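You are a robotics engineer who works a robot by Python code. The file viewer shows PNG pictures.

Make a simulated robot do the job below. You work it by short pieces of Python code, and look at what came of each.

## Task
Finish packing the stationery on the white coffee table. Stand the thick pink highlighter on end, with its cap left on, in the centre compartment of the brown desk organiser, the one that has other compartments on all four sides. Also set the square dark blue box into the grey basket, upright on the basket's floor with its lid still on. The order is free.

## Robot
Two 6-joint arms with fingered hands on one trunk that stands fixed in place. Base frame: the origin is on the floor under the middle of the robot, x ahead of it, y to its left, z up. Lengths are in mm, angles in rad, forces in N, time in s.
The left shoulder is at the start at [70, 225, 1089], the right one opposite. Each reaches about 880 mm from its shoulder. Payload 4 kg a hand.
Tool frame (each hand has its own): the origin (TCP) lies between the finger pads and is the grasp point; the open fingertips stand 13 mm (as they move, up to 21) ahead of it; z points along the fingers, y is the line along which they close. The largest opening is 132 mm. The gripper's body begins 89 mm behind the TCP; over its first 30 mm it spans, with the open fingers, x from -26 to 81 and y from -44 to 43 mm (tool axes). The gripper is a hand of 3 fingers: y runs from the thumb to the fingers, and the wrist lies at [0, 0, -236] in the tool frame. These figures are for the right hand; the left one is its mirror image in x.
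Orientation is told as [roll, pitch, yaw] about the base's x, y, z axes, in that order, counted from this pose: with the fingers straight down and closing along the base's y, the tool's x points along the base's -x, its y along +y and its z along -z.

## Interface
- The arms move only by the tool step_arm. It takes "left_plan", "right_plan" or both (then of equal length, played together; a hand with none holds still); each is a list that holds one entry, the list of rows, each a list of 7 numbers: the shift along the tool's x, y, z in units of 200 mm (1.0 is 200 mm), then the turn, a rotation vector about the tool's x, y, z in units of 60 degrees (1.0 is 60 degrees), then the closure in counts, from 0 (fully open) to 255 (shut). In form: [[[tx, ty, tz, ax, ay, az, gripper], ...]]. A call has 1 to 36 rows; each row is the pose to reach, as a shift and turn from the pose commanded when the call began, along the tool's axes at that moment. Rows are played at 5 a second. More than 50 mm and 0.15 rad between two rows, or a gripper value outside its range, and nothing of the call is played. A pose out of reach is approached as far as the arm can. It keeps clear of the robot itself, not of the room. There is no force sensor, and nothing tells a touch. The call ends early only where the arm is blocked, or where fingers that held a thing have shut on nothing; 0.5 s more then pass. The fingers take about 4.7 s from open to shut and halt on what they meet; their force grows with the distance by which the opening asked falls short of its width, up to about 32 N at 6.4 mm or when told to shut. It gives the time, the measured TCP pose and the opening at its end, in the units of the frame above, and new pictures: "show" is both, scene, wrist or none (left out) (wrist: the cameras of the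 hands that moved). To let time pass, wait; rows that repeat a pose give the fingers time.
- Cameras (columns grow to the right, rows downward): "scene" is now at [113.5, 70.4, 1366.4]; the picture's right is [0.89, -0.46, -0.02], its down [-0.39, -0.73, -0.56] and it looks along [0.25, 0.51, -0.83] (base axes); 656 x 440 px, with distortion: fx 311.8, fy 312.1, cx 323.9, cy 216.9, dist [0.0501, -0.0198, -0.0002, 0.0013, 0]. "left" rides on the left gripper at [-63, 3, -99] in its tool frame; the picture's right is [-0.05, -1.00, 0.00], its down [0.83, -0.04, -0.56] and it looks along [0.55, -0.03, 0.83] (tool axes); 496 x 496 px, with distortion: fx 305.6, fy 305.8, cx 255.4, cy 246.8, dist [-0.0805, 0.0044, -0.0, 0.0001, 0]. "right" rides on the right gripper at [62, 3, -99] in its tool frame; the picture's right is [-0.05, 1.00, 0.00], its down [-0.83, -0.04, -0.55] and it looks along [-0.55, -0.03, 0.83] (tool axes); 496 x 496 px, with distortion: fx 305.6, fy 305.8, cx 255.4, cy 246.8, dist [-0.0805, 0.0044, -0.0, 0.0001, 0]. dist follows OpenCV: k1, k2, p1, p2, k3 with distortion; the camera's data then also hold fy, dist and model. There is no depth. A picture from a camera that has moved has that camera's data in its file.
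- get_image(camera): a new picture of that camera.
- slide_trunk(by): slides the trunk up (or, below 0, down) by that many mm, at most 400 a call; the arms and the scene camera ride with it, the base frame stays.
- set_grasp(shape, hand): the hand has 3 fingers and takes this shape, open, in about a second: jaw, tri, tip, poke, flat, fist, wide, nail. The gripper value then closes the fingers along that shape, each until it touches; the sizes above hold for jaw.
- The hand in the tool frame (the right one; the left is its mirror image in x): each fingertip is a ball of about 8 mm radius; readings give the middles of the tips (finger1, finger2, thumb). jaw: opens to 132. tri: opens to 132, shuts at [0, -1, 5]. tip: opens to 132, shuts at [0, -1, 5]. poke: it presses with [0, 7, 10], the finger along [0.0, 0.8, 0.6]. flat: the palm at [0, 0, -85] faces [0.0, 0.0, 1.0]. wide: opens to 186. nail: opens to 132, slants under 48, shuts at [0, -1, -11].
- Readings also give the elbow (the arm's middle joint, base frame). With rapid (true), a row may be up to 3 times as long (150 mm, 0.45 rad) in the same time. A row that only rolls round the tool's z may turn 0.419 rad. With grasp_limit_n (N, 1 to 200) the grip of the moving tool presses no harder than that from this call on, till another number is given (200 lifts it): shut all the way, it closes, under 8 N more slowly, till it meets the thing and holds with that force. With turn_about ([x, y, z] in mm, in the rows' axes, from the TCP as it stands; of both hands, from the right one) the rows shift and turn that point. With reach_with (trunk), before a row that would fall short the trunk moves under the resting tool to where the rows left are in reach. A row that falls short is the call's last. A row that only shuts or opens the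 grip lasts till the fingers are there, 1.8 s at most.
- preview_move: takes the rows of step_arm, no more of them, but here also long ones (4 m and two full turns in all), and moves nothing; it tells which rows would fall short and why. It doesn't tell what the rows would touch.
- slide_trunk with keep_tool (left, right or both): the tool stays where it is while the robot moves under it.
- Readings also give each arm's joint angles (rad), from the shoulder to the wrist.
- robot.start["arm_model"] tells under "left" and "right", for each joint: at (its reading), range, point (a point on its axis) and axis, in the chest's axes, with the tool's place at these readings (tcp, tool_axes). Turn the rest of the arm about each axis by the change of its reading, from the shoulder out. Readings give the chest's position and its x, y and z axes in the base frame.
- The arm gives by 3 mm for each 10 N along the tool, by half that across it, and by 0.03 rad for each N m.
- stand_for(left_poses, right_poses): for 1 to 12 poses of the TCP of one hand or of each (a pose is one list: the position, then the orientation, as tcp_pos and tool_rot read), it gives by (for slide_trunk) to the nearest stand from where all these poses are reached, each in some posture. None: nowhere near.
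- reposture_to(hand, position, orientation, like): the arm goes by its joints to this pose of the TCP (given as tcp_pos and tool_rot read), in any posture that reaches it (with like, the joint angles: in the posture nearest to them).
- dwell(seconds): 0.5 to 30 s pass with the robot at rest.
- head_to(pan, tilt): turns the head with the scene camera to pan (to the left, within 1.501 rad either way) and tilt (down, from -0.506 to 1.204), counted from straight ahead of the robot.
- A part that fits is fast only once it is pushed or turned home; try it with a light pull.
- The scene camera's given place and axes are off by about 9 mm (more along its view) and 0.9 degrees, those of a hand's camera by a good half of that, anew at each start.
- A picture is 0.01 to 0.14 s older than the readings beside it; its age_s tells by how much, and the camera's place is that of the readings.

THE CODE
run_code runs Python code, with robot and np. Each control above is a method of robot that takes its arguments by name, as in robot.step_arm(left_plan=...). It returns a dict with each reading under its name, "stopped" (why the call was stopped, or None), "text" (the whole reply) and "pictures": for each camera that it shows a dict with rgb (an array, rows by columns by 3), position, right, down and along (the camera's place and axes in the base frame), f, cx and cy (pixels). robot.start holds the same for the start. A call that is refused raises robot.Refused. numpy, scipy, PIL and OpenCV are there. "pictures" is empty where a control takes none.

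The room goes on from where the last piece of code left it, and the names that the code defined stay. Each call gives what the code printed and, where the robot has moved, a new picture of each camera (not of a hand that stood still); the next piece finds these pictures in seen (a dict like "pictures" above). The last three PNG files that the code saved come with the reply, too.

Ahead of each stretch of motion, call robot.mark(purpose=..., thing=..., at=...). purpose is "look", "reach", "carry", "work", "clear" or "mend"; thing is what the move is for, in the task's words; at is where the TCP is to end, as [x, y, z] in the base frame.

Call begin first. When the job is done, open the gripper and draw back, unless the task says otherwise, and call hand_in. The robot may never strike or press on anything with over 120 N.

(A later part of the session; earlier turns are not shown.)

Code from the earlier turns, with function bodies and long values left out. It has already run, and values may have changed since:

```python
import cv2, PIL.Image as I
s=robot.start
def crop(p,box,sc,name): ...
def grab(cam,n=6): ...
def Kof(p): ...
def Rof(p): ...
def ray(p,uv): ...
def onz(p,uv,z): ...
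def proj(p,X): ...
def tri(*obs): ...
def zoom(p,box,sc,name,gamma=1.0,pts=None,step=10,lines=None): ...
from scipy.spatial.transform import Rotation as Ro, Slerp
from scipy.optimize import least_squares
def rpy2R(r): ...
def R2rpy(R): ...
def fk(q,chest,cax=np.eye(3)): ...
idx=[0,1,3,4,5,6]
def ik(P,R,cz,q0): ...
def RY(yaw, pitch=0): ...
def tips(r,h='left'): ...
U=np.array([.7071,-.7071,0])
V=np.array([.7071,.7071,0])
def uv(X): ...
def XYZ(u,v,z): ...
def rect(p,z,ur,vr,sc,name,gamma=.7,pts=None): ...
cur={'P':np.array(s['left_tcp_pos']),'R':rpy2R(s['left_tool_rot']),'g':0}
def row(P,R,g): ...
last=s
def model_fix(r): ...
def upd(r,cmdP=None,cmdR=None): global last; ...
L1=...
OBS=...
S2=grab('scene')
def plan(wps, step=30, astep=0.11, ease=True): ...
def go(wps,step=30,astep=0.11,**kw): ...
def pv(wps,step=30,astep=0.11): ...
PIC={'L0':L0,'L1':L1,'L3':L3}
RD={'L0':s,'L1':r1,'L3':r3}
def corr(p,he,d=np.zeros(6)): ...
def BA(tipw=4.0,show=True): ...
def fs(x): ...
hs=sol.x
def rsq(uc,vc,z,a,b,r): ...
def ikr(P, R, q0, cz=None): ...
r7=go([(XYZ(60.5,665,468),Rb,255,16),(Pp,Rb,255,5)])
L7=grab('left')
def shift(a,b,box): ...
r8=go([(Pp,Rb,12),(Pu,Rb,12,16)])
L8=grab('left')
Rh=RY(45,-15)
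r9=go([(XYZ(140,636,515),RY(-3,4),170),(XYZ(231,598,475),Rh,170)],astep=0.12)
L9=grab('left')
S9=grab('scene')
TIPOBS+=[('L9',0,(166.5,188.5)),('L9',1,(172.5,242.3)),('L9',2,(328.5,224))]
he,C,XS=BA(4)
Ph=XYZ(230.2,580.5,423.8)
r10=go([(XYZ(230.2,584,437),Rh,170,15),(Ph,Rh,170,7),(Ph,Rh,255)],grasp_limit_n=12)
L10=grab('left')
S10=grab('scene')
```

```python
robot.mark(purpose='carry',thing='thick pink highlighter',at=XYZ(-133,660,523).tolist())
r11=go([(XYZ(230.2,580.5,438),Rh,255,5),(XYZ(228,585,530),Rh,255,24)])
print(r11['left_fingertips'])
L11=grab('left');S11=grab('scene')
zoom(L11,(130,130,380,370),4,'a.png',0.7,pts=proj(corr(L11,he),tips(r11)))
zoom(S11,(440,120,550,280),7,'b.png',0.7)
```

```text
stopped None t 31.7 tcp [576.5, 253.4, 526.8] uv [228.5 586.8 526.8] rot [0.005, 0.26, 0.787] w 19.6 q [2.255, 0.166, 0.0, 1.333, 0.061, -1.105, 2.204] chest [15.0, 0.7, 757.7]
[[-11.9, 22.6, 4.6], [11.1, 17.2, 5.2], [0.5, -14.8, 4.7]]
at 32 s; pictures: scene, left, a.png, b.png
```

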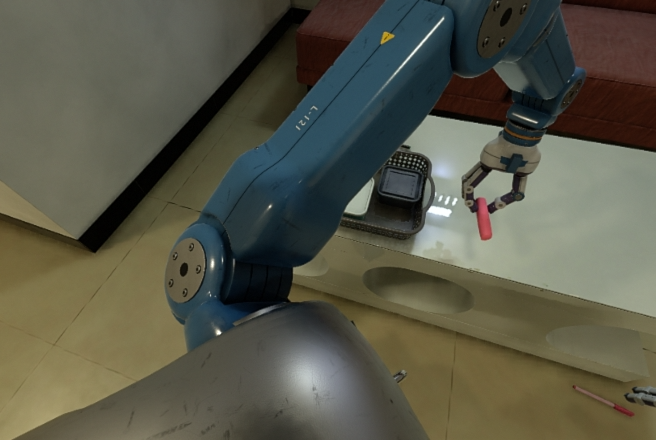

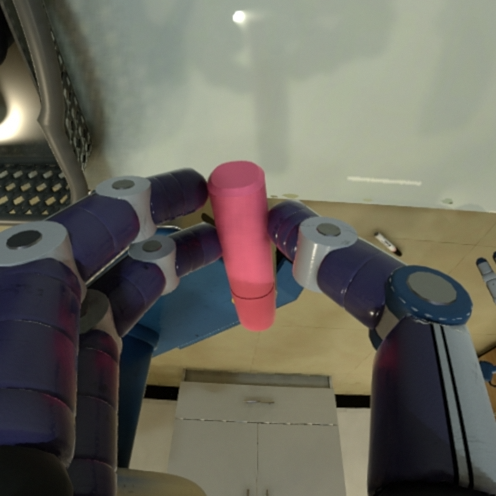

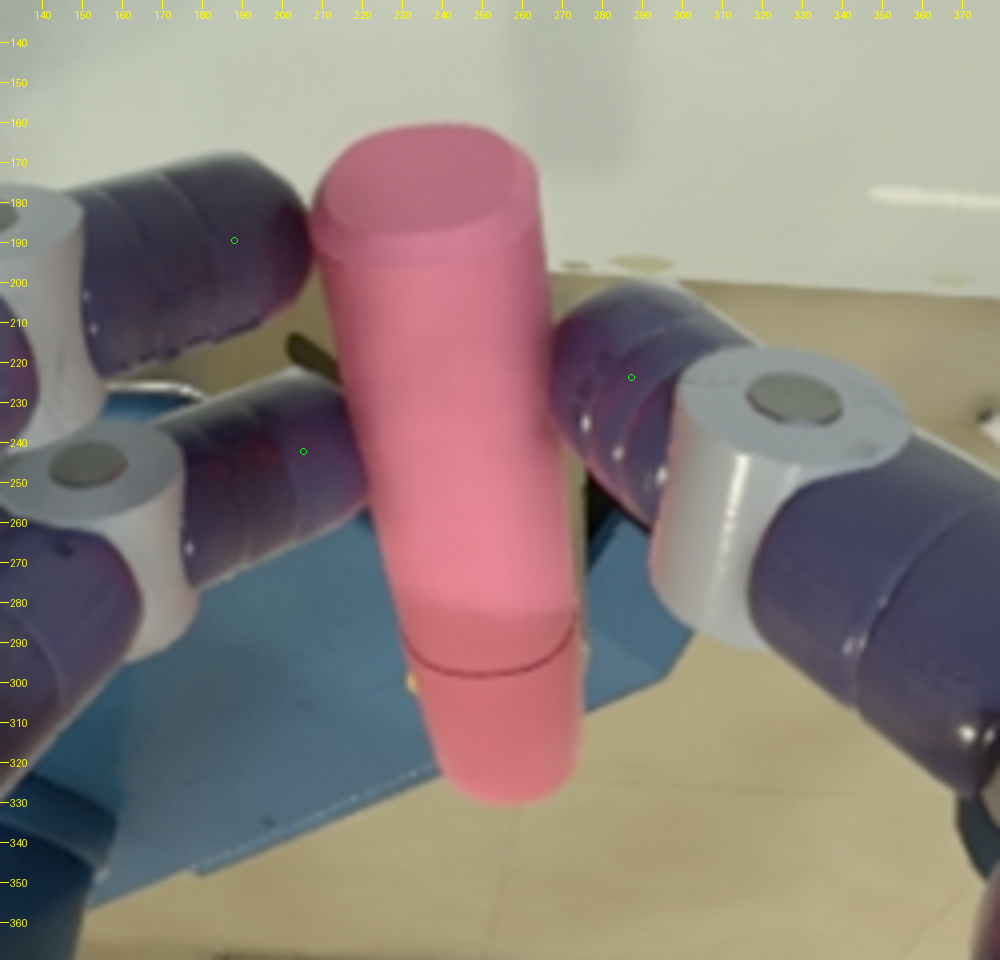

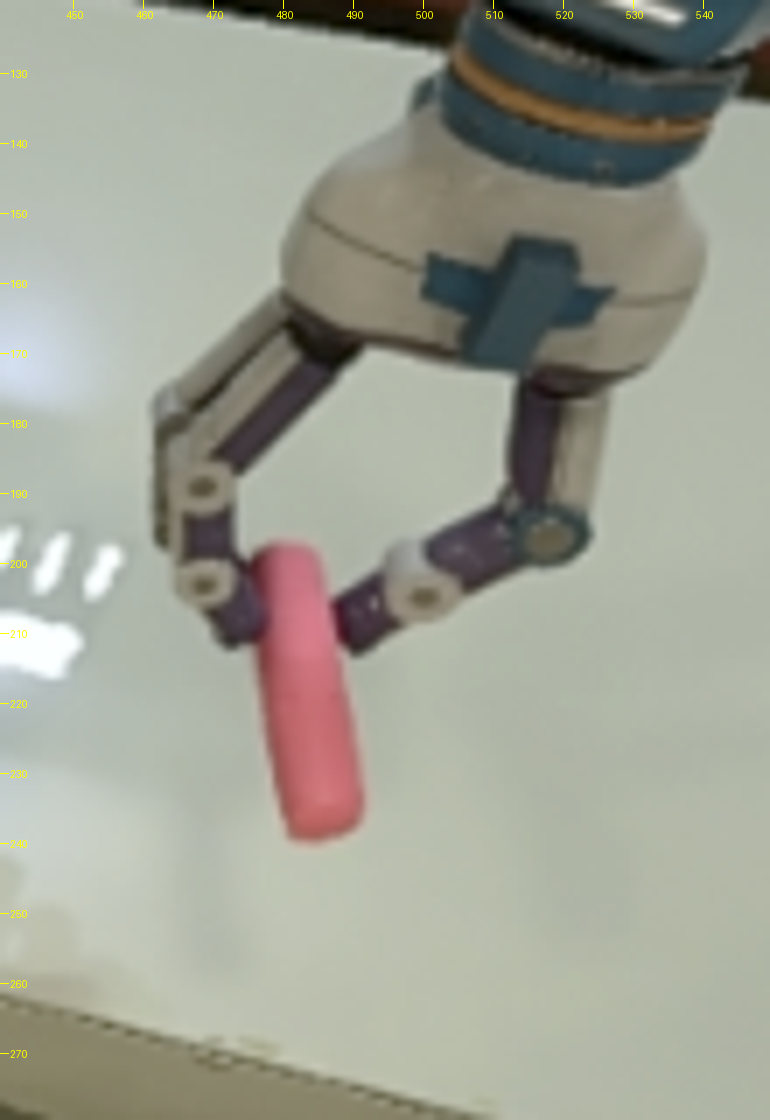

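```python
def pinkpts(p,box,thr=0.5):
    a=p['rgb'].astype(float);m=(a[...,0]-a[...,1])/(a[...,0]+a[...,1]+20)
    m=m*np.clip((a[...,0]-60)/50,0,1)
    sub=cv2.resize(m[box[1]:box[3],box[0]:box[2]],None,fx=4,fy=4,interpolation=cv2.INTER_LINEAR)
    t=np.percentile(sub[sub>0.12],50)*thr
    cs,_=cv2.findContours((sub>t).astype(np.uint8),cv2.RETR_EXTERNAL,cv2.CHAIN_APPROX_NONE)
    c=max(cs,key=cv2.contourArea)[:,0].astype(float);c=(c+.5)/4-.5+box[:2]
    return c[::max(1,len(c)//120)]
th=np.linspace(0,2*np.pi,40,endpoint=False)
def hmodel(E,a,roll,sh,ref):
    Lh,w0,w1,w2,w3,n=sh
    a=a/np.linalg.norm(a);b=np.cross(a,ref);b/=np.linalg.norm(b);c=np.cross(a,b)
    b,c=b*np.cos(roll)+c*np.sin(roll),c*np.cos(roll)-b*np.sin(roll)
    rr=(abs(np.cos(th))**n+abs(np.sin(th))**n)**(-1/n);ring=np.outer(rr*np.cos(th),b)+np.outer(rr*np.sin(th),c)
    prof=[(0,w0-1.8),(2,w0),(30,w1-.2),(60,w1),(75,w1-.2),(Lh-2.5,w2),(Lh,w3)]
    return [E+a*s_+ring*w for s_,w in prof]
def hulld(p,rings,pts):
    h=cv2.convexHull(proj(p,np.vstack(rings)).astype(np.float32),returnPoints=False)[:,0];H=proj(p,np.vstack(rings))[h]
    e=np.roll(H,-1,0)-H;n=np.c_[e[:,1],-e[:,0]];n/=np.linalg.norm(n,axis=1)[:,None]+1e-12
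    if ((H.mean(0)-H[0])@n[0])>0:n=-n
    return ((pts[:,None]-H[None])*n[None]).sum(2).max(1),H
p9=pinkpts(L9,(215,125,285,290));p1=pinkpts(L1,(315,160,425,210));ps2=pinkpts(S2,(450,215,480,275))
Z=np.array([0,0,1.])
def f(x):
    E=XYZ(*x[:3]);a=-V+x[3]*U+x[4]*Z;rg=hmodel(E,a,0,x[5:11],Z)
    return np.r_[hulld(C['L9'],rg,p9)[0],hulld(C['L1'],rg,p1)[0],(proj(C['L9'],E)[0]-(248.7,144.5))*5,x[4]*500,(x[2]-416)*2,(x[10]-2.6)*10,(x[9]-7.5)*2]
sol=least_squares(f,[231.3,600,416,0,0,96,9.7,10.6,9.5,7.5,2.6],loss='soft_l1',diff_step=1e-5,x_scale='jac');print(sol.x,np.std(sol.fun));SH=sol.x[5:11]
def toolcam(p,r):
    c=corr(p,he);R=rpy2R(r['left_tool_rot']);q=dict(c);q['position']=R.T@(c['position']-r['left_tcp_pos'])
    for k in('right','down','along'):q[k]=R.T@c[k]
    return q
tcs=[toolcam(PIC[k],RD[k]) for k in PIC]+[toolcam(L10,r10),toolcam(L11,r11),toolcam(L7,r7),toolcam(L8,r8)]
TC=dict(tcs[0])
for k in('position','right','down','along'):TC[k]=np.mean([t[k] for t in tcs],0)
print(TC['position'],TC['along'])
def fithand(L,ec,S=None,r=None,sbox=None,x0=[-18,6,12,-.13,.27,0]):
    pp=pinkpts(L,(190,140,300,350))
    if S is not None: ps=pinkpts(S,sbox);cs=corr(S,hs);R=rpy2R(r['left_tool_rot']);P=np.array(r['left_tcp_pos'])
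    def f(x):
        a=np.array([1,x[3],x[4]]);rg=hmodel(x[:3],a,x[5],SH,Z)
        res=[hulld(TC,rg,pp)[0],(proj(TC,x[:3])[0]-ec)*3,[x[5]*3],x[6:8]*.5]
        if S is not None: res.append(hulld(cs,[g@R.T+P for g in rg],ps+x[6:8])[0])
        return np.concatenate(res)
    so=least_squares(f,list(x0)+[0.01,0.01],loss='soft_l1',f_scale=.7,x_scale='jac');x=so.x
    a=np.array([1,x[3],x[4]]);a/=np.linalg.norm(a);rg=hmodel(x[:3],a,x[5],SH,Z)
    print(x,'a',a,'tip',x[:3]+a*SH[0],'rms',np.std(so.fun))
    zoom(L,(150,130,330,350),4,'a.png',0.8,lines=[proj(TC,g) for g in rg]+[pp])
    return x[:3],a,x[:6]
E,A,xh=fithand(L11,(234.8,174.2))
E,A,xh=fithand(L11,(234.8,174.2),S11,r11,(465,185,500,248))
```

```text
[231.397 600.681 417.617  -0.005   0.002  99.981   9.576  10.679  10.59    7.352   2.571] 0.4825189556865321
[-57.054   0.056 -96.773] [ 0.56  -0.027  0.828]
[-18.889   5.333   3.809  -0.135   0.266   0.076   0.      0.   ] a [ 0.958 -0.13   0.255] tip [76.911 -7.639 29.313] rms 0.730874981932726
[-17.501   5.666   8.762  -0.138   0.229   0.403  -3.068   4.256] a [ 0.966 -0.134  0.222] tip [79.076 -7.69  30.915] rms 0.8832951997340103
at 32 s; pictures: a.png
```

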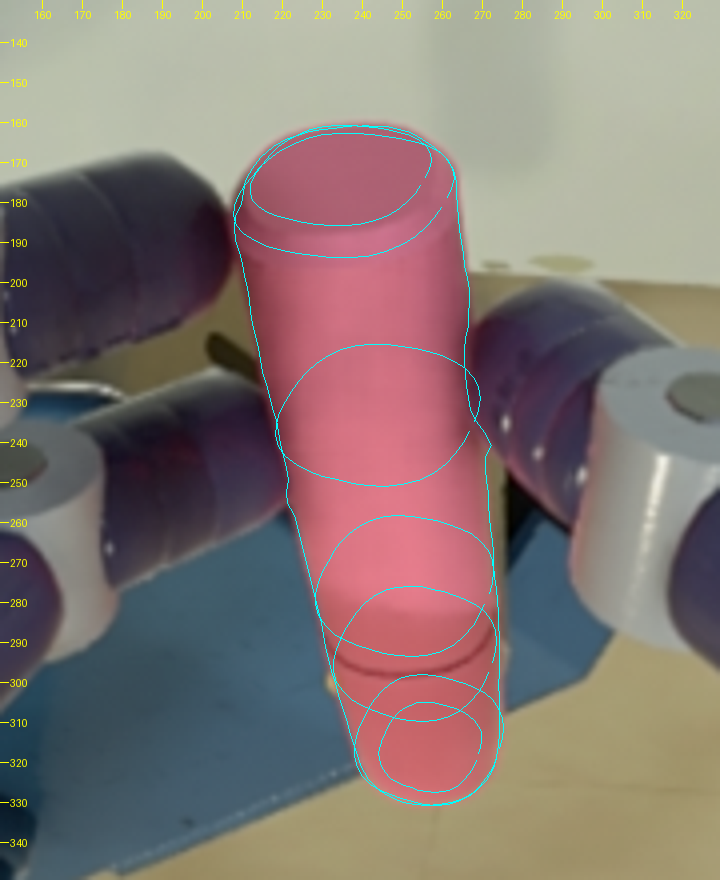

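```python
X,e=tri((C['L0'],(72,147.5)),(C['L1'],(250.8,463)));print('yellow corner',uv(X),e)
X,e=tri((C['L0'],(24,122)),(C['L1'],(221.5,476)));print('marker stripe',uv(X),e)
E=np.array([-19,5.3,3.5]);A=np.array([.953,-.13,.273]);A/=np.linalg.norm(A);TIP=E+A*99.5
def Rins(yaw,A=None):
    A=globals()['A'] if A is None else A
    h=np.array([0,0,1.])-A*A[2];h/=np.linalg.norm(h)
    hw=np.array([np.cos(np.radians(yaw)),np.sin(np.radians(yaw)),0])
    return np.c_[-Z,hw,np.cross(-Z,hw)]@np.c_[A,h,np.cross(A,h)].T
def fkr(q):
    p,R,pts=fk(q,np.array([20.7,.2,last['chest position'][2]]),s['chest axes']);Rf=Ro.from_rotvec([0,.019,0]).as_matrix()
    return Rf@(p-[3,0,0]),Rf@R,pts
q0=np.array(last['left_joint angles'])
for yaw in (135,120):
    R=Rins(yaw)
    for tp in ((-138,658,438),(-110,658,530)):
        P=XYZ(*tp)-R@TIP;q,e,pts=ikr(P,R,[1.8,.45,0,1.2,1.8,1.6,1.1]);print(yaw,uv(P),q,round(e,2))
    for t in np.linspace(0,1,11):
        p,Rr,pts=fkr(q0+(q-q0)*t);print('   ',uv(p),uv(p+Rr@TIP),(Rr@A).round(2))
```

```text
yellow corner [-150.6  671.9  480.2] [0.1, 0.1]
marker stripe [-150.   711.5  500.5] [0.1, 0.1]
135 [-129.3  660.7  519.7] [2.007 0.462 0.    1.461 1.926 1.635 1.042] 0.0
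135 [-101.3  660.7  611.7] [2.221 0.427 0.    1.518 1.942 1.772 0.947] 0.0
    [226.1 584.4 527.2] [233.8 503.3 517. ] [-0.61 -0.79 -0.02]
    [282.2 621.  522.3] [300.  542.6 505. ] [-0.53 -0.84 -0.1 ]
    [317.4 673.3 532.2] [349.4 601.9 507.1] [-0.37 -0.91 -0.2 ]
    [322.7 734.6 548.9] [370.  675.9 516.4] [-0.15 -0.94 -0.3 ]
    [294.7 793.9 565. ] [354.6 753.6 525.7] [ 0.11 -0.91 -0.4 ]
    [237.  838.6 575.4] [302.5 820.4 529.2] [ 0.36 -0.79 -0.49]
    [158.7 858.  579.1] [220.3 861.5 524.9] [ 0.54 -0.59 -0.6 ]
    [ 72.8 846.1 578.7] [121.4 865.4 515.3] [ 0.6  -0.35 -0.72]
    [ -6.4 803.4 579.9] [ 22.6 827.9 507. ] [ 0.51 -0.13 -0.85]
    [-66.9 737.3 589.1] [-58.9 754.1 509.1] [ 0.29  0.   -0.96]
    [-101.3  660.7  611.7] [-110.  658.  530.] [-0. -0. -1.]
120 [-128.9  658.3  519.7] [2.096 0.459 0.    1.725 1.695 1.546 1.154] 0.0
120 [-100.9  658.3  611.7] [2.328 0.414 0.    1.781 1.754 1.657 1.016] 0.0
    [226.1 584.4 527.2] [233.8 503.3 517. ] [-0.61 -0.79 -0.02]
    [274.5 612.2 520.1] [290.8 533.4 503.5] [-0.54 -0.84 -0.09]
    [305.8 653.2 525.1] [334.5 580.1 501.1] [-0.41 -0.89 -0.19]
    [312.7 702.8 536.2] [355.1 639.9 504.7] [-0.22 -0.93 -0.29]
    [291.6 752.6 547.8] [345.9 704.9 508.7] [ 0.   -0.92 -0.39]
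    [243.9 792.7 556.2] [304.9 763.8 509.3] [ 0.23 -0.84 -0.49]
    [175.6 813.7 560.9] [235.4 804.3 505.4] [ 0.41 -0.68 -0.61]
    [ 96.1 809.6 564.2] [146.1 816.1 499.3] [ 0.49 -0.47 -0.74]
    [ 16.7 778.9 570.6] [ 49.5 793.6 496.7] [ 0.44 -0.25 -0.86]
    [-51.8 725.5 585.1] [-40.2 738.1 504.7] [ 0.27 -0.08 -0.96]
    [-100.9  658.3  611.7] [-110.  658.  530.] [-0. -0. -1.]
at 32 s; pictures: none, as the robot has not moved
```

```python
YAW=128
Ri=Rins(YAW);Phov=XYZ(-122,656.5,525)-Ri@TIP
qs,e,_=ikr(cur['P'],cur['R'],last['left_joint angles']);qe,e2,_=ikr(Phov,Ri,[2.2,.45,0,1.6,1.8,1.7,1.0]);print(qs,e,qe,e2,last['left_joint angles'])
def ss(t): t=np.clip(t,0,1);return t*t*(3-2*t)
def mk(t0,N=120):
    out=[];x=qs[[0,1,3]]
    for t in np.linspace(0,1,N+1):
        P=cur['P']+(Phov-cur['P'])*t+Z*12*np.sin(np.pi*t)
        w=np.clip((t-t0)/(1-t0),0,1);w=w**1.5*(2-w**.5)*1.0 if False else ss(w*.75)/ss(.75)
        q4=qs[4]+(qe[4]-qs[4])*w;q5=qs[5]+(qe[5]-qs[5])*(1-(1-t)**1.5);q6=(qs[4]+qs[6])+(qe[4]+qe[6]-qs[4]-qs[6])*t-q4
        g=lambda x:np.array([x[0],x[1],0,x[2],q4,q5,q6])
        so=least_squares(lambda x:fkr(g(x))[0]-P,x);x=so.x;out.append((P,fkr(g(x))[1],g(x),so.cost))
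    return out
for t0 in (0,0.15,0.3):
    o=mk(t0,40);ang=sum(np.linalg.norm(Ro.from_matrix(a[1].T@b[1]).as_rotvec()) for a,b in zip(o,o[1:]));print(t0,ang)
    for P,R,q,c in o[::4]: print('   ',uv(P+R@TIP),q,round(c,2),'z',uv(R[:,2]*10),'elbow',fkr(q)[2][3].round(),'wrist',uv(fkr(q)[2][5]))
```

```text
[ 2.256  0.165  0.     1.325  0.066 -1.113  2.202] 2.145263601462415e-13 [2.28  0.455 0.    1.671 1.825 1.714 1.   ] 3.1294671384252956e-12 [2.255, 0.166, 0.0, 1.333, 0.061, -1.105, 2.204]
0 5.245026526325796
    [235.6 503.8 520. ] [ 2.256  0.165  0.     1.325  0.066 -1.113  2.202] 0.0 z [ 0.  -2.6 -9.7] elbow [335. 278. 936.] wrist [220.  637.9 769.9]
    [230.6 518.8 540.6] [ 2.498  0.545  0.     1.709  0.099 -0.7    2.224] 0.0 z [ 4.2 -2.  -8.8] elbow [259. 392. 961.] wrist [ 86.2 630.9 760.2]
    [203.6 583.7 620.1] [ 2.739  1.747  0.     1.966  0.193 -0.309  2.186] 157.93 z [ 9.8  1.  -1.6] elbow [ 75. 543. 694.] wrist [-62.1 574.1 590.3]
    [188.5 590.2 613. ] [2.743 1.519 0.    2.082 0.335 0.058 2.1  ] 1880.36 z [ 8.8  2.6 -4. ] elbow [104. 547. 762.] wrist [-34.1 557.4 642.5]
    [169.1 591.7 587.3] [2.744 1.14  0.    2.195 0.516 0.4   1.974] 3192.95 z [ 6.4  4.2 -6.4] elbow [150. 518. 871.] wrist [  3.9 529.7 702.3]
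    [128.5 597.9 546.3] [2.744 0.659 0.    2.346 0.726 0.714 1.82 ] 2209.73 z [ 2.9  6.2 -7.3] elbow [196. 423. 982.] wrist [ 44.9 468.9 739.5]
    [ 77.3 620.2 526. ] [2.741 0.47  0.    2.424 0.952 0.999 1.649] 356.48 z [-0.5  7.6 -6.5] elbow [ 210.  371. 1011.] wrist [ 52.6 437.1 741. ]
    [ 52.  642.5 540.6] [2.927 0.866 0.    2.35  1.186 1.249 1.471] 0.0 z [-2.   6.4 -7.4] elbow [144. 471. 956.] wrist [ 28.2 476.7 775.7]
    [ 21.8 656.6 552.1] [3.103 1.155 0.    2.17  1.417 1.461 1.296] 0.0 z [-2.3  4.1 -8.8] elbow [105. 520. 887.] wrist [  1.6 537.7 814. ]
    [-11.7 664.4 557.4] [3.172 1.275 0.    1.922 1.633 1.624 1.136] 0.0 z [-2.2  1.4 -9.7] elbow [ 97. 534. 853.] wrist [-35.6 609.8 838.7]
    [-45.7 670.8 561.3] [3.124 1.274 0.    1.671 1.825 1.714 1.   ] 0.0 z [-1.8 -1.  -9.8] elbow [101. 534. 852.] wrist [-78.9 673.3 845.8]
0.15 5.008447694758964
    [235.6 503.8 520. ] [ 2.256  0.165  0.     1.325  0.066 -1.113  2.202] 0.0 z [ 0.  -2.6 -9.7] elbow [335. 278. 936.] wrist [220.  637.9 769.9]
    [229.4 518.3 537.2] [ 2.499  0.509  0.     1.708  0.066 -0.7    2.257] 0.0 z [ 3.8 -1.8 -9.1] elbow [263. 382. 966.] wrist [ 95.3 626.7 765.3]
    [209.  577.4 614.3] [ 2.739  1.641  0.     1.962  0.078 -0.309  2.301] 167.65 z [ 9.7  0.6 -2.5] elbow [ 89. 547. 726.] wrist [-58.2 583.9 612.1]
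    [187.5 591.7 614.7] [2.743 1.544 0.    2.083 0.166 0.058 2.269] 1885.45 z [ 8.8  2.6 -3.8] elbow [101. 548. 754.] wrist [-35.5 556.  638.1]
    [166.9 599.6 601.5] [2.744 1.3   0.    2.192 0.325 0.4   2.165] 3503.56 z [ 7.1  4.3 -5.6] elbow [131. 536. 826.] wrist [ -9.2 530.2 680. ]
    [137.7 605.9 571.6] [2.744 0.938 0.    2.31  0.54  0.714 2.006] 3209.83 z [ 4.3  6.  -6.8] elbow [171. 485. 922.] wrist [ 22.4 490.1 719.3]
    [ 88.9 620.8 538.5] [2.741 0.597 0.    2.43  0.791 0.999 1.811] 1070.47 z [ 0.8  7.6 -6.5] elbow [201. 406. 992.] wrist [ 42.3 441.6 734.3]
    [ 39.4 643.4 528.7] [2.758 0.606 0.    2.407 1.062 1.249 1.595] 0.0 z [-2.6  7.6 -5.9] elbow [197. 409. 993.] wrist [ 44.1 449.  740.7]
    [ 20.5 659.8 551.4] [3.077 1.13  0.    2.223 1.337 1.461 1.377] 0.0 z [-2.6  4.8 -8.4] elbow [109. 517. 894.] wrist [  6.9 521.9 804.2]
    [-12.7 666.3 556.6] [3.169 1.27  0.    1.952 1.597 1.624 1.172] 0.0 z [-2.4  1.7 -9.6] elbow [ 97. 533. 854.] wrist [-30.7 601.5 836.2]
    [-45.7 670.8 561.3] [3.124 1.274 0.    1.671 1.825 1.714 1.   ] 0.0 z [-1.8 -1.  -9.8] elbow [101. 534. 852.] wrist [-78.9 673.3 845.8]
0.3 4.991515542145173
    [235.6 503.8 520. ] [ 2.256  0.165  0.     1.325  0.066 -1.113  2.202] 0.0 z [ 0.  -2.6 -9.7] elbow [335. 278. 936.] wrist [220.  637.9 769.9]
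    [229.4 518.3 537.2] [ 2.499  0.509  0.     1.708  0.066 -0.7    2.257] 0.0 z [ 3.8 -1.8 -9.1] elbow [263. 382. 966.] wrist [ 95.3 626.7 765.3]
    [209.5 576.8 613.7] [ 2.739  1.63   0.     1.961  0.066 -0.309  2.313] 168.18 z [ 9.6  0.6 -2.6] elbow [ 90. 547. 729.] wrist [-57.7 584.7 614.4]
    [186.8 592.6 615.7] [2.743 1.559 0.    2.083 0.066 0.058 2.369] 1886.92 z [ 8.9  2.7 -3.7] elbow [ 99. 548. 750.] wrist [-36.3 555.1 635.4]
    [161.6 608.2 614.7] [2.744 1.46  0.    2.191 0.133 0.4   2.358] 3687.98 z [ 7.6  4.6 -4.6] elbow [111. 546. 779.] wrist [-19.7 527.2 656.5]
    [137.4 617.8 598.9] [2.744 1.22  0.    2.288 0.312 0.714 2.234] 4157.55 z [ 5.5  6.1 -5.8] elbow [140. 528. 849.] wrist [  0.8 500.4 689.6]
    [102.7 626.8 566. ] [2.741 0.876 0.    2.394 0.574 0.999 2.028] 2455.94 z [ 2.4  7.4 -6.3] elbow [178. 473. 937.] wrist [ 24.1 462.2 718.7]
    [ 48.6 644.7 537.1] [2.736 0.649 0.    2.445 0.886 1.249 1.771] 242.92 z [-1.4  8.1 -5.7] elbow [199. 420. 982.] wrist [ 36.8 439.3 728.7]
    [ 18.7 663.9 550.4] [3.023 1.077 0.    2.294 1.22  1.461 1.493] 0.0 z [-2.8  5.7 -7.7] elbow [118. 509. 906.] wrist [ 13.6 500.  787.5]
    [-14.1 669.  555.6] [3.164 1.263 0.    1.996 1.543 1.624 1.226] 0.0 z [-2.7  2.2 -9.4] elbow [ 98. 533. 857.] wrist [-24.  589.4 831.8]
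    [-45.7 670.8 561.3] [3.124 1.274 0.    1.671 1.825 1.714 1.   ] 0.0 z [-1.8 -1.  -9.8] elbow [101. 534. 852.] wrist [-78.9 673.3 845.8]
at 32 s; pictures: none, as the robot has not moved
```

```python
ts=np.linspace(0,1,25)
def qpath(c,ts):
    Q=qs+(qe-qs)*ts[:,None];B=np.c_[np.sin(np.pi*ts),np.sin(2*np.pi*ts),np.sin(3*np.pi*ts)]
    Q[:,idx]+=B@c.reshape(3,6);return Q
def f(c):
    Q=qpath(c,ts);F=[fkr(q) for q in Q];P=np.array([a[0] for a in F]);T=np.array([a[0]+a[1]@TIP for a in F])
    dR=np.array([Ro.from_matrix(a[1].T@b[1]).as_rotvec() for a,b in zip(F,F[1:])])
    return np.r_[np.diff(P,axis=0).ravel()/100,dR.ravel()*1.0,(np.diff(Q,axis=0)*[1.5,1.5,0,1.5,.7,.7,.7]).ravel(),np.minimum(T[:,2]-516,0)/30,np.minimum(P[:,2]-528,0)/30]
so=least_squares(f,np.zeros(18)+1e-3,max_nfev=25);cpath=so.x
Q=qpath(cpath,ts)
for q in Q[::2]:
    p,R,pts=fkr(q);print(uv(p),uv(p+R@TIP),q,'z',uv(R[:,2]*10),'wrist',uv(pts[5]))
tt=np.linspace(0,1,29)[1:];tt=0.6*tt+0.4*ss(tt)
W=[(fkr(q)[0],Ro.from_matrix(fkr(q)[1]).as_matrix(),255,48) for q in qpath(cpath,tt)]
print(max(np.linalg.norm(Ro.from_matrix(a[1].T@b[1]).as_rotvec()) for a,b in zip(W,W[1:])))
pv(W,astep=.145)
```

```text
[228. 585. 530.] [235.6 503.8 520. ] [ 2.256  0.165  0.     1.325  0.066 -1.113  2.202] z [ 0.  -2.6 -9.7] wrist [220.  637.9 769.9]
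[236.9 599.9 527.7] [258.  521.5 515.3] [ 2.361  0.298  0.     1.536  0.185 -0.779  2.101] z [ 2.8 -1.7 -9.4] wrist [161.7 630.9 761.6]
[242.2 612.3 534.8] [277.9 539.7 520.5] [ 2.454  0.403  0.     1.728  0.325 -0.459  1.997] z [ 4.8 -0.1 -8.8] wrist [121.4 607.7 752.3]
[236.8 624.4 543.6] [285.9 560.9 526.3] [ 2.529  0.463  0.     1.887  0.498 -0.168  1.885] z [ 5.5  1.7 -8.2] wrist [ 99.5 577.4 746.6]
[216.1 637.8 549.1] [275.6 586.2 525.7] [2.583 0.476 0.    2.004 0.708 0.09  1.765] z [ 5.   3.4 -8. ] wrist [ 90.5 549.3 746.1]
[180.9 651.6 552.9] [246.  613.6 520.2] [2.62  0.451 0.    2.074 0.945 0.314 1.637] z [ 3.5  4.9 -8. ] wrist [ 89.6 528.8 750.2]
[137.  663.  559.5] [202.3 638.8 515.9] [2.643 0.41  0.    2.101 1.188 0.512 1.505] z [ 1.5  5.8 -8. ] wrist [ 93.6 518.  757.1]
[ 91.5 669.7 569.8] [152.3 657.4 515.9] [2.652 0.372 0.    2.089 1.413 0.695 1.378] z [-0.7  6.1 -7.9] wrist [100.4 517.3 764.6]
[ 48.4 671.6 580.6] [101.2 668.2 517.8] [2.638 0.351 0.    2.044 1.598 0.876 1.263] z [-2.9  5.8 -7.6] wrist [107.9 526.  769.1]
[  7.4 670.7 588.5] [ 49.4 672.5 517.9] [2.596 0.353 0.    1.974 1.728 1.065 1.167] z [-4.9  5.1 -7.1] wrist [114.4 543.4 765.8]
[-33.8 668.7 593.3] [ -5.7 672.2 516.1] [2.518 0.375 0.    1.884 1.8   1.269 1.095] z [-6.7  3.9 -6.2] wrist [117.7 567.6 750.2]
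[-75.2 665.1 598.1] [-64.6 667.5 516.6] [2.409 0.412 0.    1.781 1.826 1.487 1.041] z [-8.4  2.6 -4.8] wrist [115.3 595.6 720.8]
[-113.   658.1  606.7] [-122.   656.5  525. ] [2.28  0.455 0.    1.671 1.825 1.714 1.   ] z [-9.5  1.2 -2.7] wrist [105.7 623.5 681. ]
0.11875948389863712
28 left hand would fall short: row 10 (row 10: the arm can't take that pose from this posture; short by 6.0 mm and 0.052 rad; another posture of the arm reaches the last pose; with reach_with the robot looks for a place from which the rows are in reach)
left fingertips at the last pose, as now bent (base frame): [[365.0, 539.0, 619.0], [370.0, 536.0, 595.0], [396.0, 557.0, 602.0]]
at 32 s; pictures: scene
```

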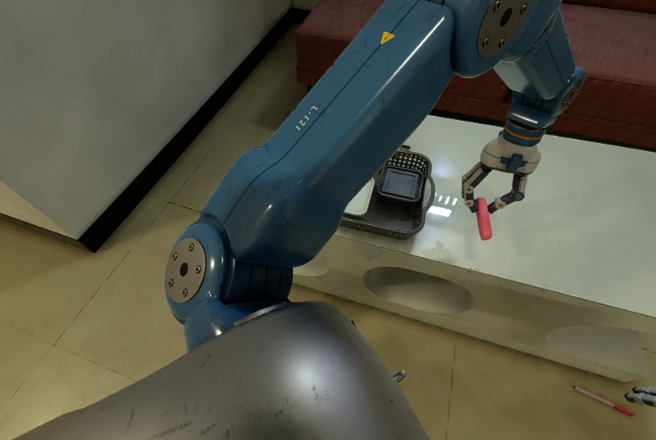

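```python
from scipy.optimize import brentq
tc=brentq(lambda t:qpath(cpath,np.array([t]))[0,5],0.1,0.6);print(tc,qpath(cpath,tt)[7:13,5])
def mkW(ph,dt=0.04,dy=0):
    n1=int(round(tc/dt));a=np.linspace(0,tc-ph*dt,n1+1)[1:];n2=int(np.ceil((1-tc)/0.035));b=np.linspace(tc+(1-ph)*dt,1,n2)
    t_=np.r_[a,b];W=[]
    for t,q in zip(t_,qpath(cpath,t_)):
        p,R,_=fkr(q);R=Ro.from_matrix(R).as_matrix();W.append((p+np.array([0,dy,0])*np.exp(-((t-tc)/.15)**2),R,255,48))
    return W
for ph in (0,.25,.5,.75):
    for dy in (-6,-3,0,3,6):
        rows=plan(mkW(ph,dy=dy),astep=.145);print(ph,dy,len(rows),robot.preview_move(left_plan=[rows])['text'][:130].split('\n')[0])
```

```text
0.3030015189716752 [-0.165 -0.039  0.083  0.199  0.309  0.413]
0 -6 28 left hand would fall short: row 9, 10, 11, 12, 13, 14 (row 9: the arm can't take that pose from this posture; short by 14.0 mm and
0 -3 28 left hand would fall short: row 9, 10, 11, 12 (row 9: the arm can't take that pose from this posture; short by 12.0 mm and 0.087 r
0 0 28 every row is in reach
0 3 28 every row is in reach
0 6 28 every row is in reach
0.25 -6 28 left hand would fall short: row 9, 10, 11, 12 (row 9: the arm can't take that pose from this posture; short by 10.0 mm and 0.07 ra
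0.25 -3 28 left hand would fall short: row 9 (row 9: the arm can't take that pose from this posture; short by 10.0 mm and 0.07 rad; another p
0.25 0 28 every row is in reach
0.25 3 28 every row is in reach
0.25 6 28 every row is in reach
0.5 -6 28 left hand would fall short: row 9, 10, 11, 12, 13 (row 9: the arm can't take that pose from this posture; short by 5.0 mm and 0.05
0.5 -3 28 left hand would fall short: row 9, 10, 11 (row 9: the arm can't take that pose from this posture; short by 5.0 mm and 0.035 rad; a
0.5 0 28 every row is in reach
0.5 3 28 every row is in reach
0.5 6 28 every row is in reach
0.75 -6 28 left hand would fall short: row 9, 10, 11, 12 (row 9: the arm can't take that pose from this posture; short by 4.0 mm and 0.035 ra
0.75 -3 28 left hand would fall short: row 10 (row 10: the arm can't take that pose from this posture; short by 15.0 mm and 0.105 rad; anothe
0.75 0 28 left hand would fall short: row 10 (row 10: the arm can't take that pose from this posture; short by 14.0 mm and 0.087 rad; anothe
0.75 3 28 every row is in reach
0.75 6 28 every row is in reach
at 32 s; pictures: scene
```

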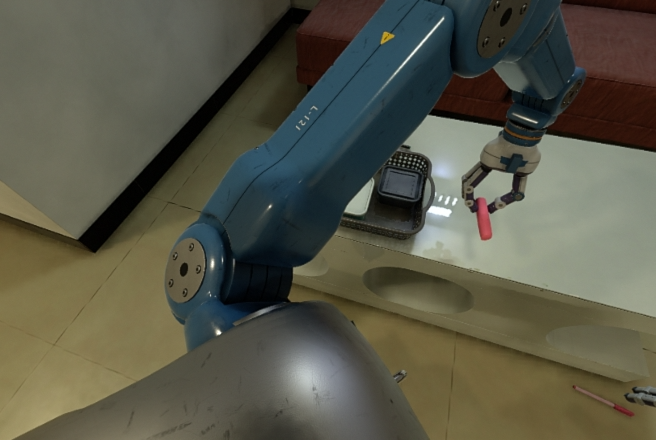

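```python
for dy in (3,6,9,12,15):
    print(dy,[robot.preview_move(left_plan=[plan(mkW(ph,dy=dy),astep=.145)])['text'][:12] for ph in (0,.25,.5,.75)])
```

```text
3 ['every row is', 'every row is', 'every row is', 'every row is']
6 ['every row is', 'every row is', 'every row is', 'every row is']
9 ['left hand wo', 'left hand wo', 'every row is', 'left hand wo']
12 ['left hand wo', 'left hand wo', 'left hand wo', 'left hand wo']
15 ['left hand wo', 'left hand wo', 'left hand wo', 'left hand wo']
at 32 s; pictures: scene
```

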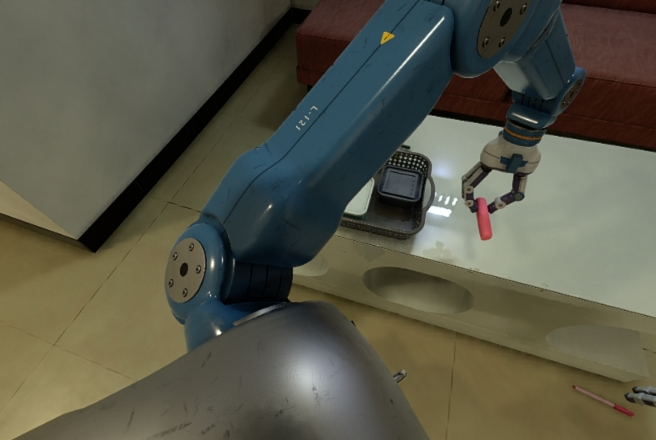

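```python
robot.mark(purpose='carry',thing='thick pink highlighter',at=(XYZ(-138,656.5,438)-Ri@TIP).tolist())
W=mkW(.5,dy=4);W[-1]=(Phov,Ri,255,48)
r12=go(W,astep=.145)
print(r12['left_fingertips'])
L12=grab('left');S12=grab('scene')
zoom(L12,(100,130,400,470),3,'b.png',0.6)
zoom(S12,(270,80,420,230),7,'c.png',0.6)
```

```text
stopped None t 37.8 tcp [385.9, 543.2, 604.6] uv [-111.2  657.   604.6] rot [0.454, -1.265, 1.759] w 18.6 q [2.276, 0.454, 0.0, 1.679, 1.826, 1.71, 1.009] chest [15.0, 0.7, 757.7]
[[-11.9, 22.2, 4.0], [11.1, 17.2, 5.2], [-0.1, -14.3, 4.0]]
at 38 s; pictures: scene, left, b.png, c.png
```

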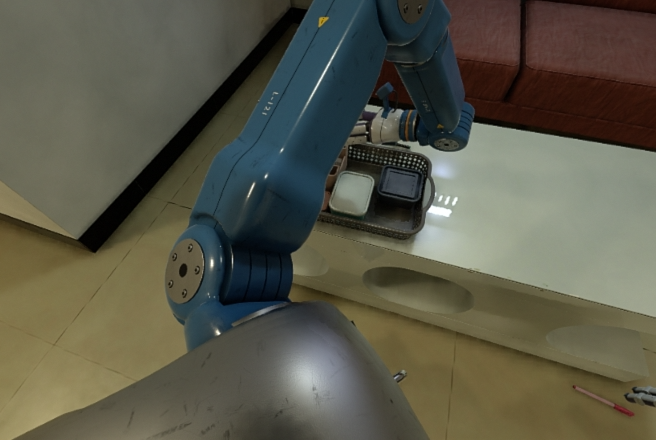

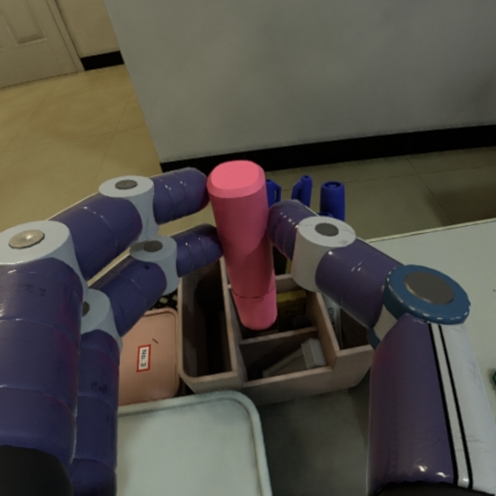

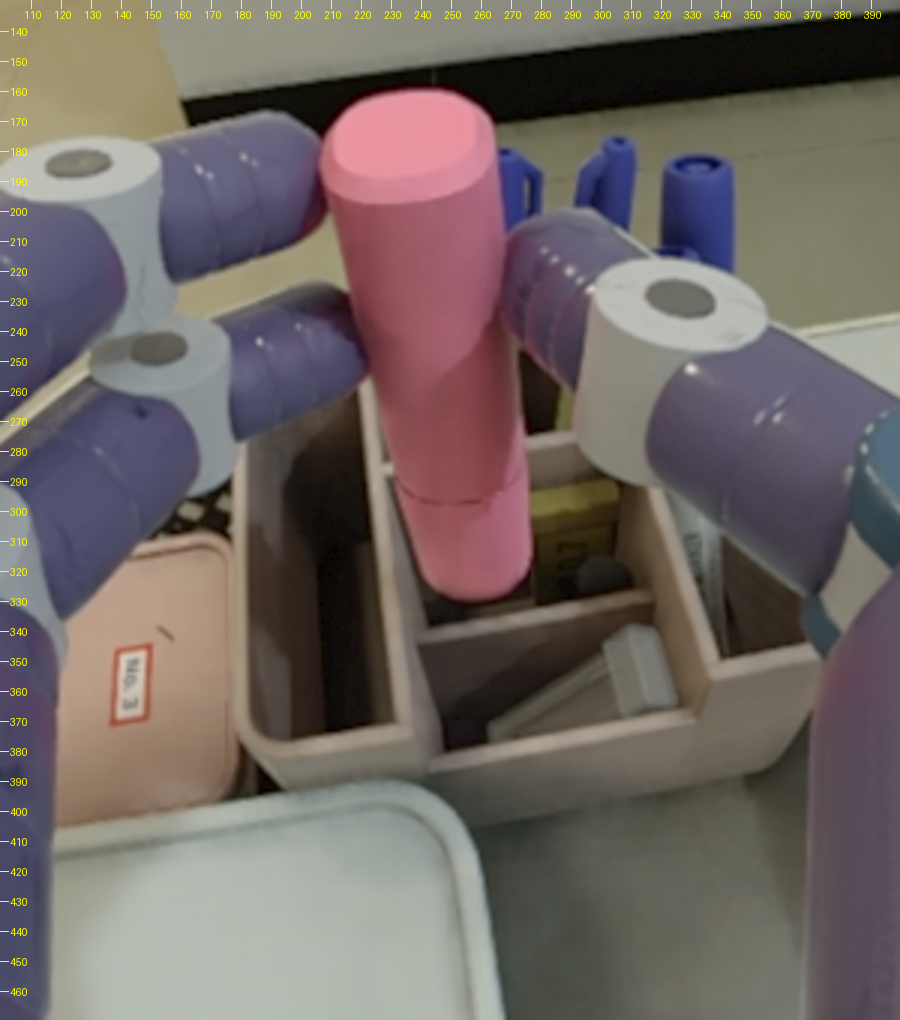

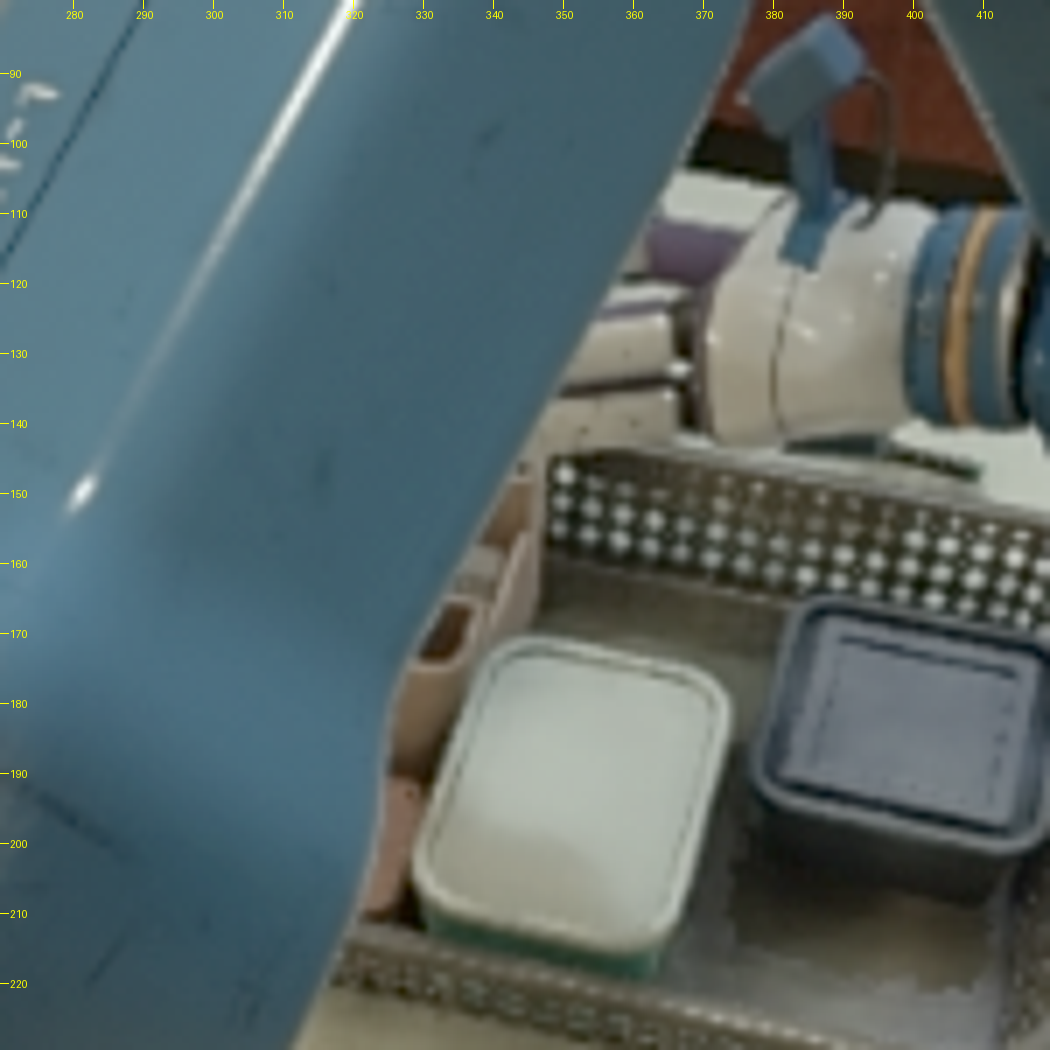

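```python
L12=grab('left',12)
c12=corr(L12,he);nm=['nearR','nearM','farR','lowfarR','lowfarM','lownearR','lownearM','scratch','labelA','labelB']
for n in nm: print(n,proj(c12,XS[n]))
zoom(L12,(205,255,360,400),7,'a.png',0.5,step=5)
zoom(L12,(120,320,190,390),8,'b.png',0.7,step=5)
```

```text
nearR [[240.215 377.346]]
nearM [[229.365 290.263]]
farR [[343.035 356.314]]
lowfarR [[335.382 371.691]]
lowfarM [[321.04  331.054]]
lownearR [[248.242 387.772]]
lownearM [[244.695 347.159]]
scratch [[159.26 344.59]]
labelA [[154.336 347.627]]
labelB [[142.321 350.414]]
at 38 s; pictures: a.png, b.png
```

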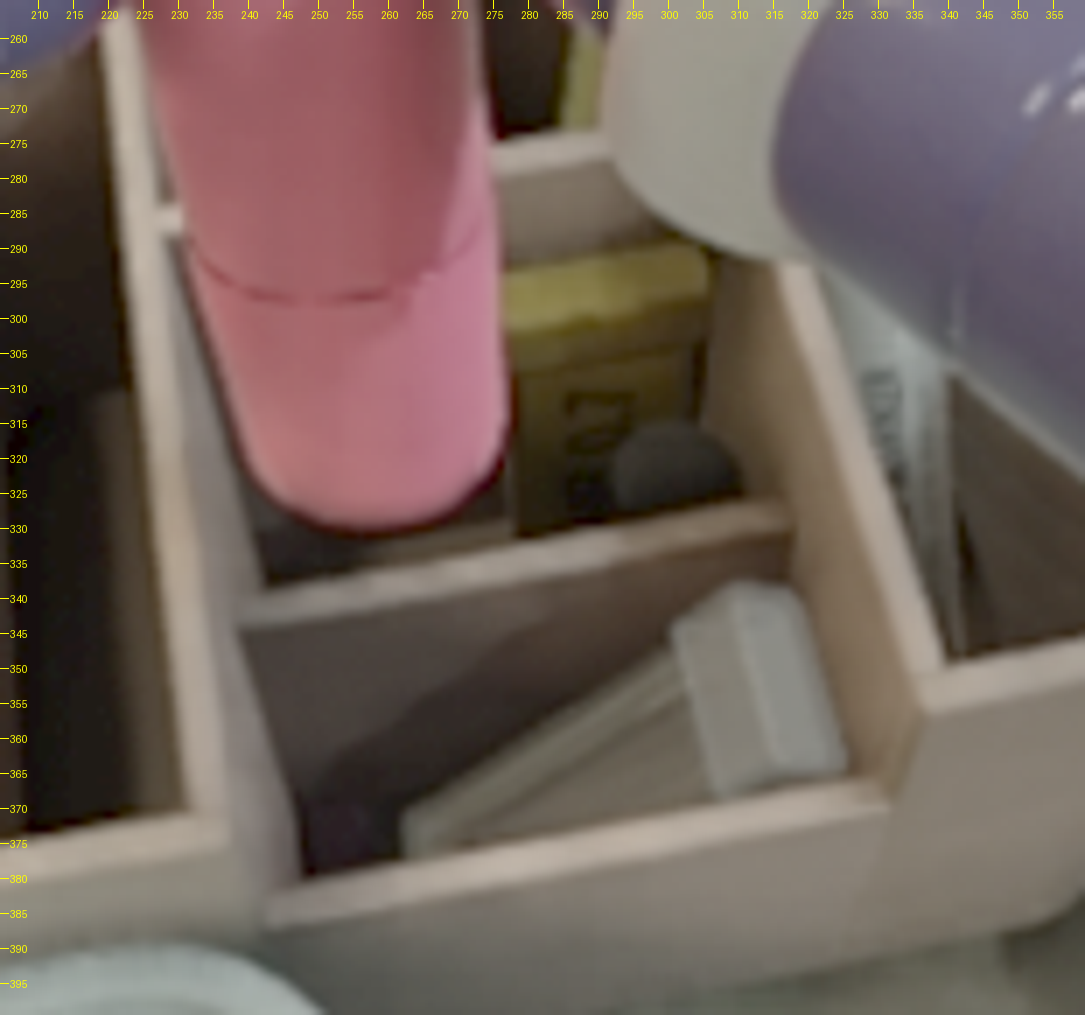

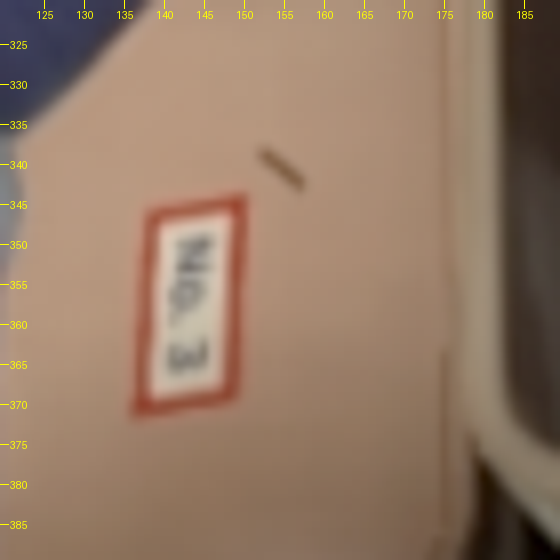

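```python
o12={'nearR':(234.3,373),'nearM':(224.8,286.2),'farR':(337.3,353.3),'lowfarR':(330.3,368.3),'lowfarM':(317,328.2),'lownearR':(242.5,384.3),'lownearM':(238.5,342),'scratch':(154.6,340.6),'labelA':(150.4,343.6),'labelB':(137.7,345.6)}
for n,v in o12.items(): OBS[n]['L12']=v
def pnp(p,o):
    c=corr(p,he)
    so=least_squares(lambda d:np.concatenate([(proj(corr(c,np.zeros(6),d),XS[n])[0]-v)/1.0 for n,v in o.items()]+[d[:3]/5,d[3:]/.01]),np.zeros(6),x_scale='jac')
    print('pnp',so.x,so.fun.round(1));return corr(c,np.zeros(6),so.x)
def hl_world(c):
    Rw=Rof(c)@np.linalg.inv(Rof(TC));Pw=c['position']-Rw@TC['position'];return Pw,Rw
c=pnp(L12,o12);Pw,Rw=hl_world(c);print('tcp',uv(Pw),'tip',uv(Pw+Rw@TIP),'top',uv(Pw+Rw@E))
he_old=he.copy();XS_old=XS
PIC['L12']=L12;RD['L12']=r12
he2,C2,XS2=BA(4)
Pw,Rw=hl_world(C2['L12']);print('tcp',uv(Pw),'tip',uv(Pw+Rw@TIP),'top',uv(Pw+Rw@E))
print('yellow',uv(tri((C2['L0'],(72,147.5)),(C2['L1'],(250.8,463)))[0]),uv(onz(C2['L12'],(277,302),479)),uv(onz(C2['L12'],(278,330),440)),uv(onz(C2['L12'],(305.5,296),479)))
for nme,px,z in [('left wall inner',(228,288),497),('left wall inner',(285,278),497),('near inner',(227,288),498),('near inner',(232,330),498),('low inner',(242,339),472.5),('low inner',(280,331.5),472.5)]: print(nme,uv(onz(C2['L12'],px,z)))
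fithand(L12,(234.3,174))
```

```text
pnp [ 3.169  1.047 -2.123 -0.001 -0.005  0.006] [-0.3  0.  -0.1 -0.   0.2 -0.4 -0.1  0.2 -0.5 -0.4  0.1 -0.5  1.2  1.3  0.2 -0.2 -0.6 -0.2  0.1  0.4  0.6  0.2 -0.4 -0.1 -0.5  0.6]
tcp [-108.   659.1  602.5] tip [-116.9  657.5  520.8] top [-116.9  657.5  620.3]
he [ 3.18   2.806  4.259 -0.011 -0.003 -0.004] +- [0.596 0.616 0.851 0.003 0.003 0.003] cost 27.286180429070896 226
[[-0.198 -0.883  0.852 -0.001  0.002 -0.001]
 [-0.51   0.224 -0.257  0.     0.002 -0.001]
 [ 0.287 -0.155  0.106 -0.    -0.     0.003]
 [-0.074 -0.022 -0.001 -0.     0.    -0.002]
 [ 0.001 -0.124 -0.134 -0.001 -0.     0.   ]
 [-0.23   0.58   0.002  0.001 -0.001  0.   ]
 [ 0.037  0.009 -0.005  0.    -0.     0.   ]
 [ 0.72   0.314 -0.501  0.    -0.002  0.001]]
nearR [-92.4 636.6 499.6] [1.2 1.  1.8]
nearM [-155.5  635.7  499.3] [1.6 1.4 2.1]
nearL [-185.2  634.5  499.3] [1.8 1.7 2.1]
farR [-93.9 700.5 498.7] [1.  1.3 1.8]
lowfarR [-93.1 698.6 473.5] [1.  1.3 2. ]
lowfarM [-123.4  697.2  473.5] [1.2 1.5 2.1]
farM [-157.2  695.9  498.1] [1.5 2.  2.5]
scratch [-145.7  567.7  450.2] [1.9 1.1 2.4]
labelA [-144.1  563.5  449.4] [1.9 1.1 2.4]
labelB [-143.3  553.4  450.2] [2.  1.1 2.4]
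g1 [302.7 781.7 456.7] [0.8 0.8 2.1]
g2 [302.6 718.  456.5] [0.6 0.8 1.9]
g3 [239.9 717.9 456.3] [0.7 0.7 1.9]
g4 [239.7 781.6 456.6] [0.6 1.  1.9]
mk [ 41.7 811.8 417.4] [1.5 3.  3.6]
gp [ 62.2 846.3 412.4] [1.2 3.4 3.9]
lownearR [-92.9 638.7 473.2] [1.2 1.1 2. ]
lownearM [-122.6  639.5  473.4] [1.4 1.2 2.1]
st1 [262.9 502.3 405.5] [1.8 2.  3.3]
st2 [248.9 500.7 405.6] [1.9 2.  3.3]
seam [231.9 539.5 429.5] [1.8 1.5 2.9]
endf [231.3 599.4 415.7] [1.7 1.3 4.8]
tcp [-108.9  657.6  604.4] tip [-117.7  656.   522.8] top [-117.9  656.   622.3]
yellow [-151.8  670.3  481.3] [-147.2  672.2  479. ] [-142.2  671.2  440. ] [-148.2  694.7  479. ]
left wall inner [-155.1  637.7  497. ]
left wall inner [-155.7  680.3  497. ]
near inner [-154.6  637.1  498. ]
near inner [-121.3  637.7  498. ]
low inner [-125.2  641.9  472.5]
low inner [-126.   670.4  472.5]
[-19.336   5.541   4.077  -0.142   0.278   0.011   0.      0.   ] a [ 0.955 -0.136  0.265] tip [76.103 -8.038 30.599] rms 4.027407229365072
at 38 s; pictures: a.png
```

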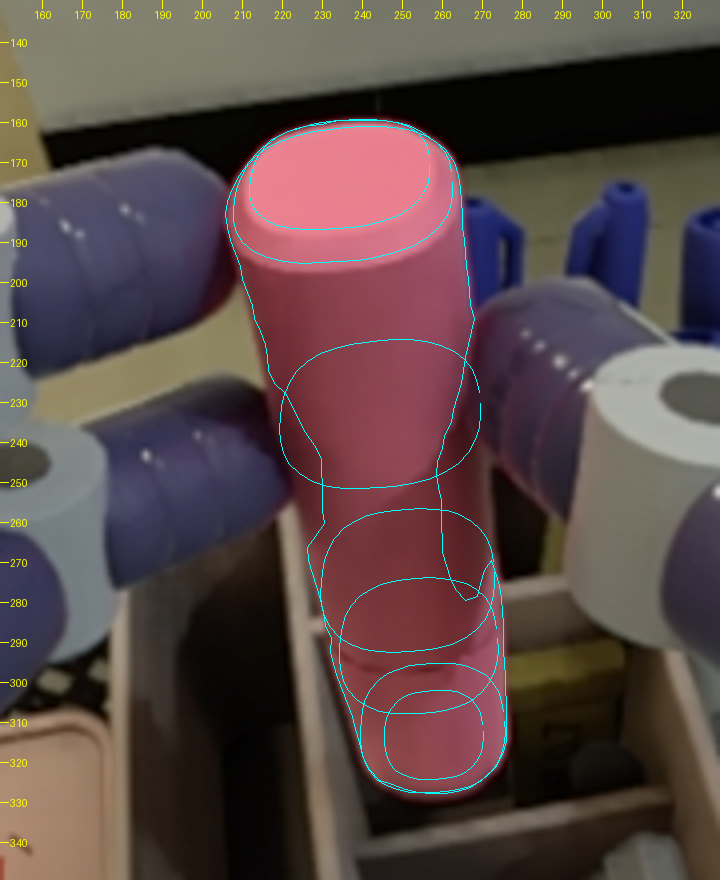

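```python
XS=XS2
P1=cur['P']+XYZ(-21.8,-1.5,-10);P2=P1+XYZ(0,0,-30)
robot.mark(purpose='carry',thing='thick pink highlighter',at=(P2+XYZ(0,0,-43)).tolist())
r13=go([(P1,Ri,255,12),(P2,Ri,255,8)])
print(r13['left_fingertips'])
L13=grab('left',10)
zoom(L13,(170,240,400,480),4,'a.png',0.5,step=10)
zoom(L13,(60,330,240,496),5,'b.png',0.6,step=10)
c13=corr(L13,he2)
for n in nm: print(n,proj(c13,XS[n]))
```

```text
stopped None t 39.7 tcp [370.2, 558.8, 564.1] uv [-133.4  656.9  564.1] rot [0.45, -1.266, 1.761] w 18.4 q [2.197, 0.506, 0.0, 1.684, 1.775, 1.663, 1.077] chest [14.9, 0.7, 757.7]
[[-11.9, 22.2, 4.0], [11.1, 17.2, 5.2], [-0.1, -14.3, 4.0]]
nearR [[233.115 395.458]]
nearM [[221.236 282.462]]
farR [[367.497 368.292]]
lowfarR [[354.675 385.682]]
lowfarM [[335.474 334.205]]
lownearR [[243.92  406.488]]
lownearM [[239.156 352.394]]
scratch [[137.269 348.657]]
labelA [[131.648 352.238]]
labelB [[116.874 354.932]]
at 40 s; pictures: scene, left, a.png, b.png
```

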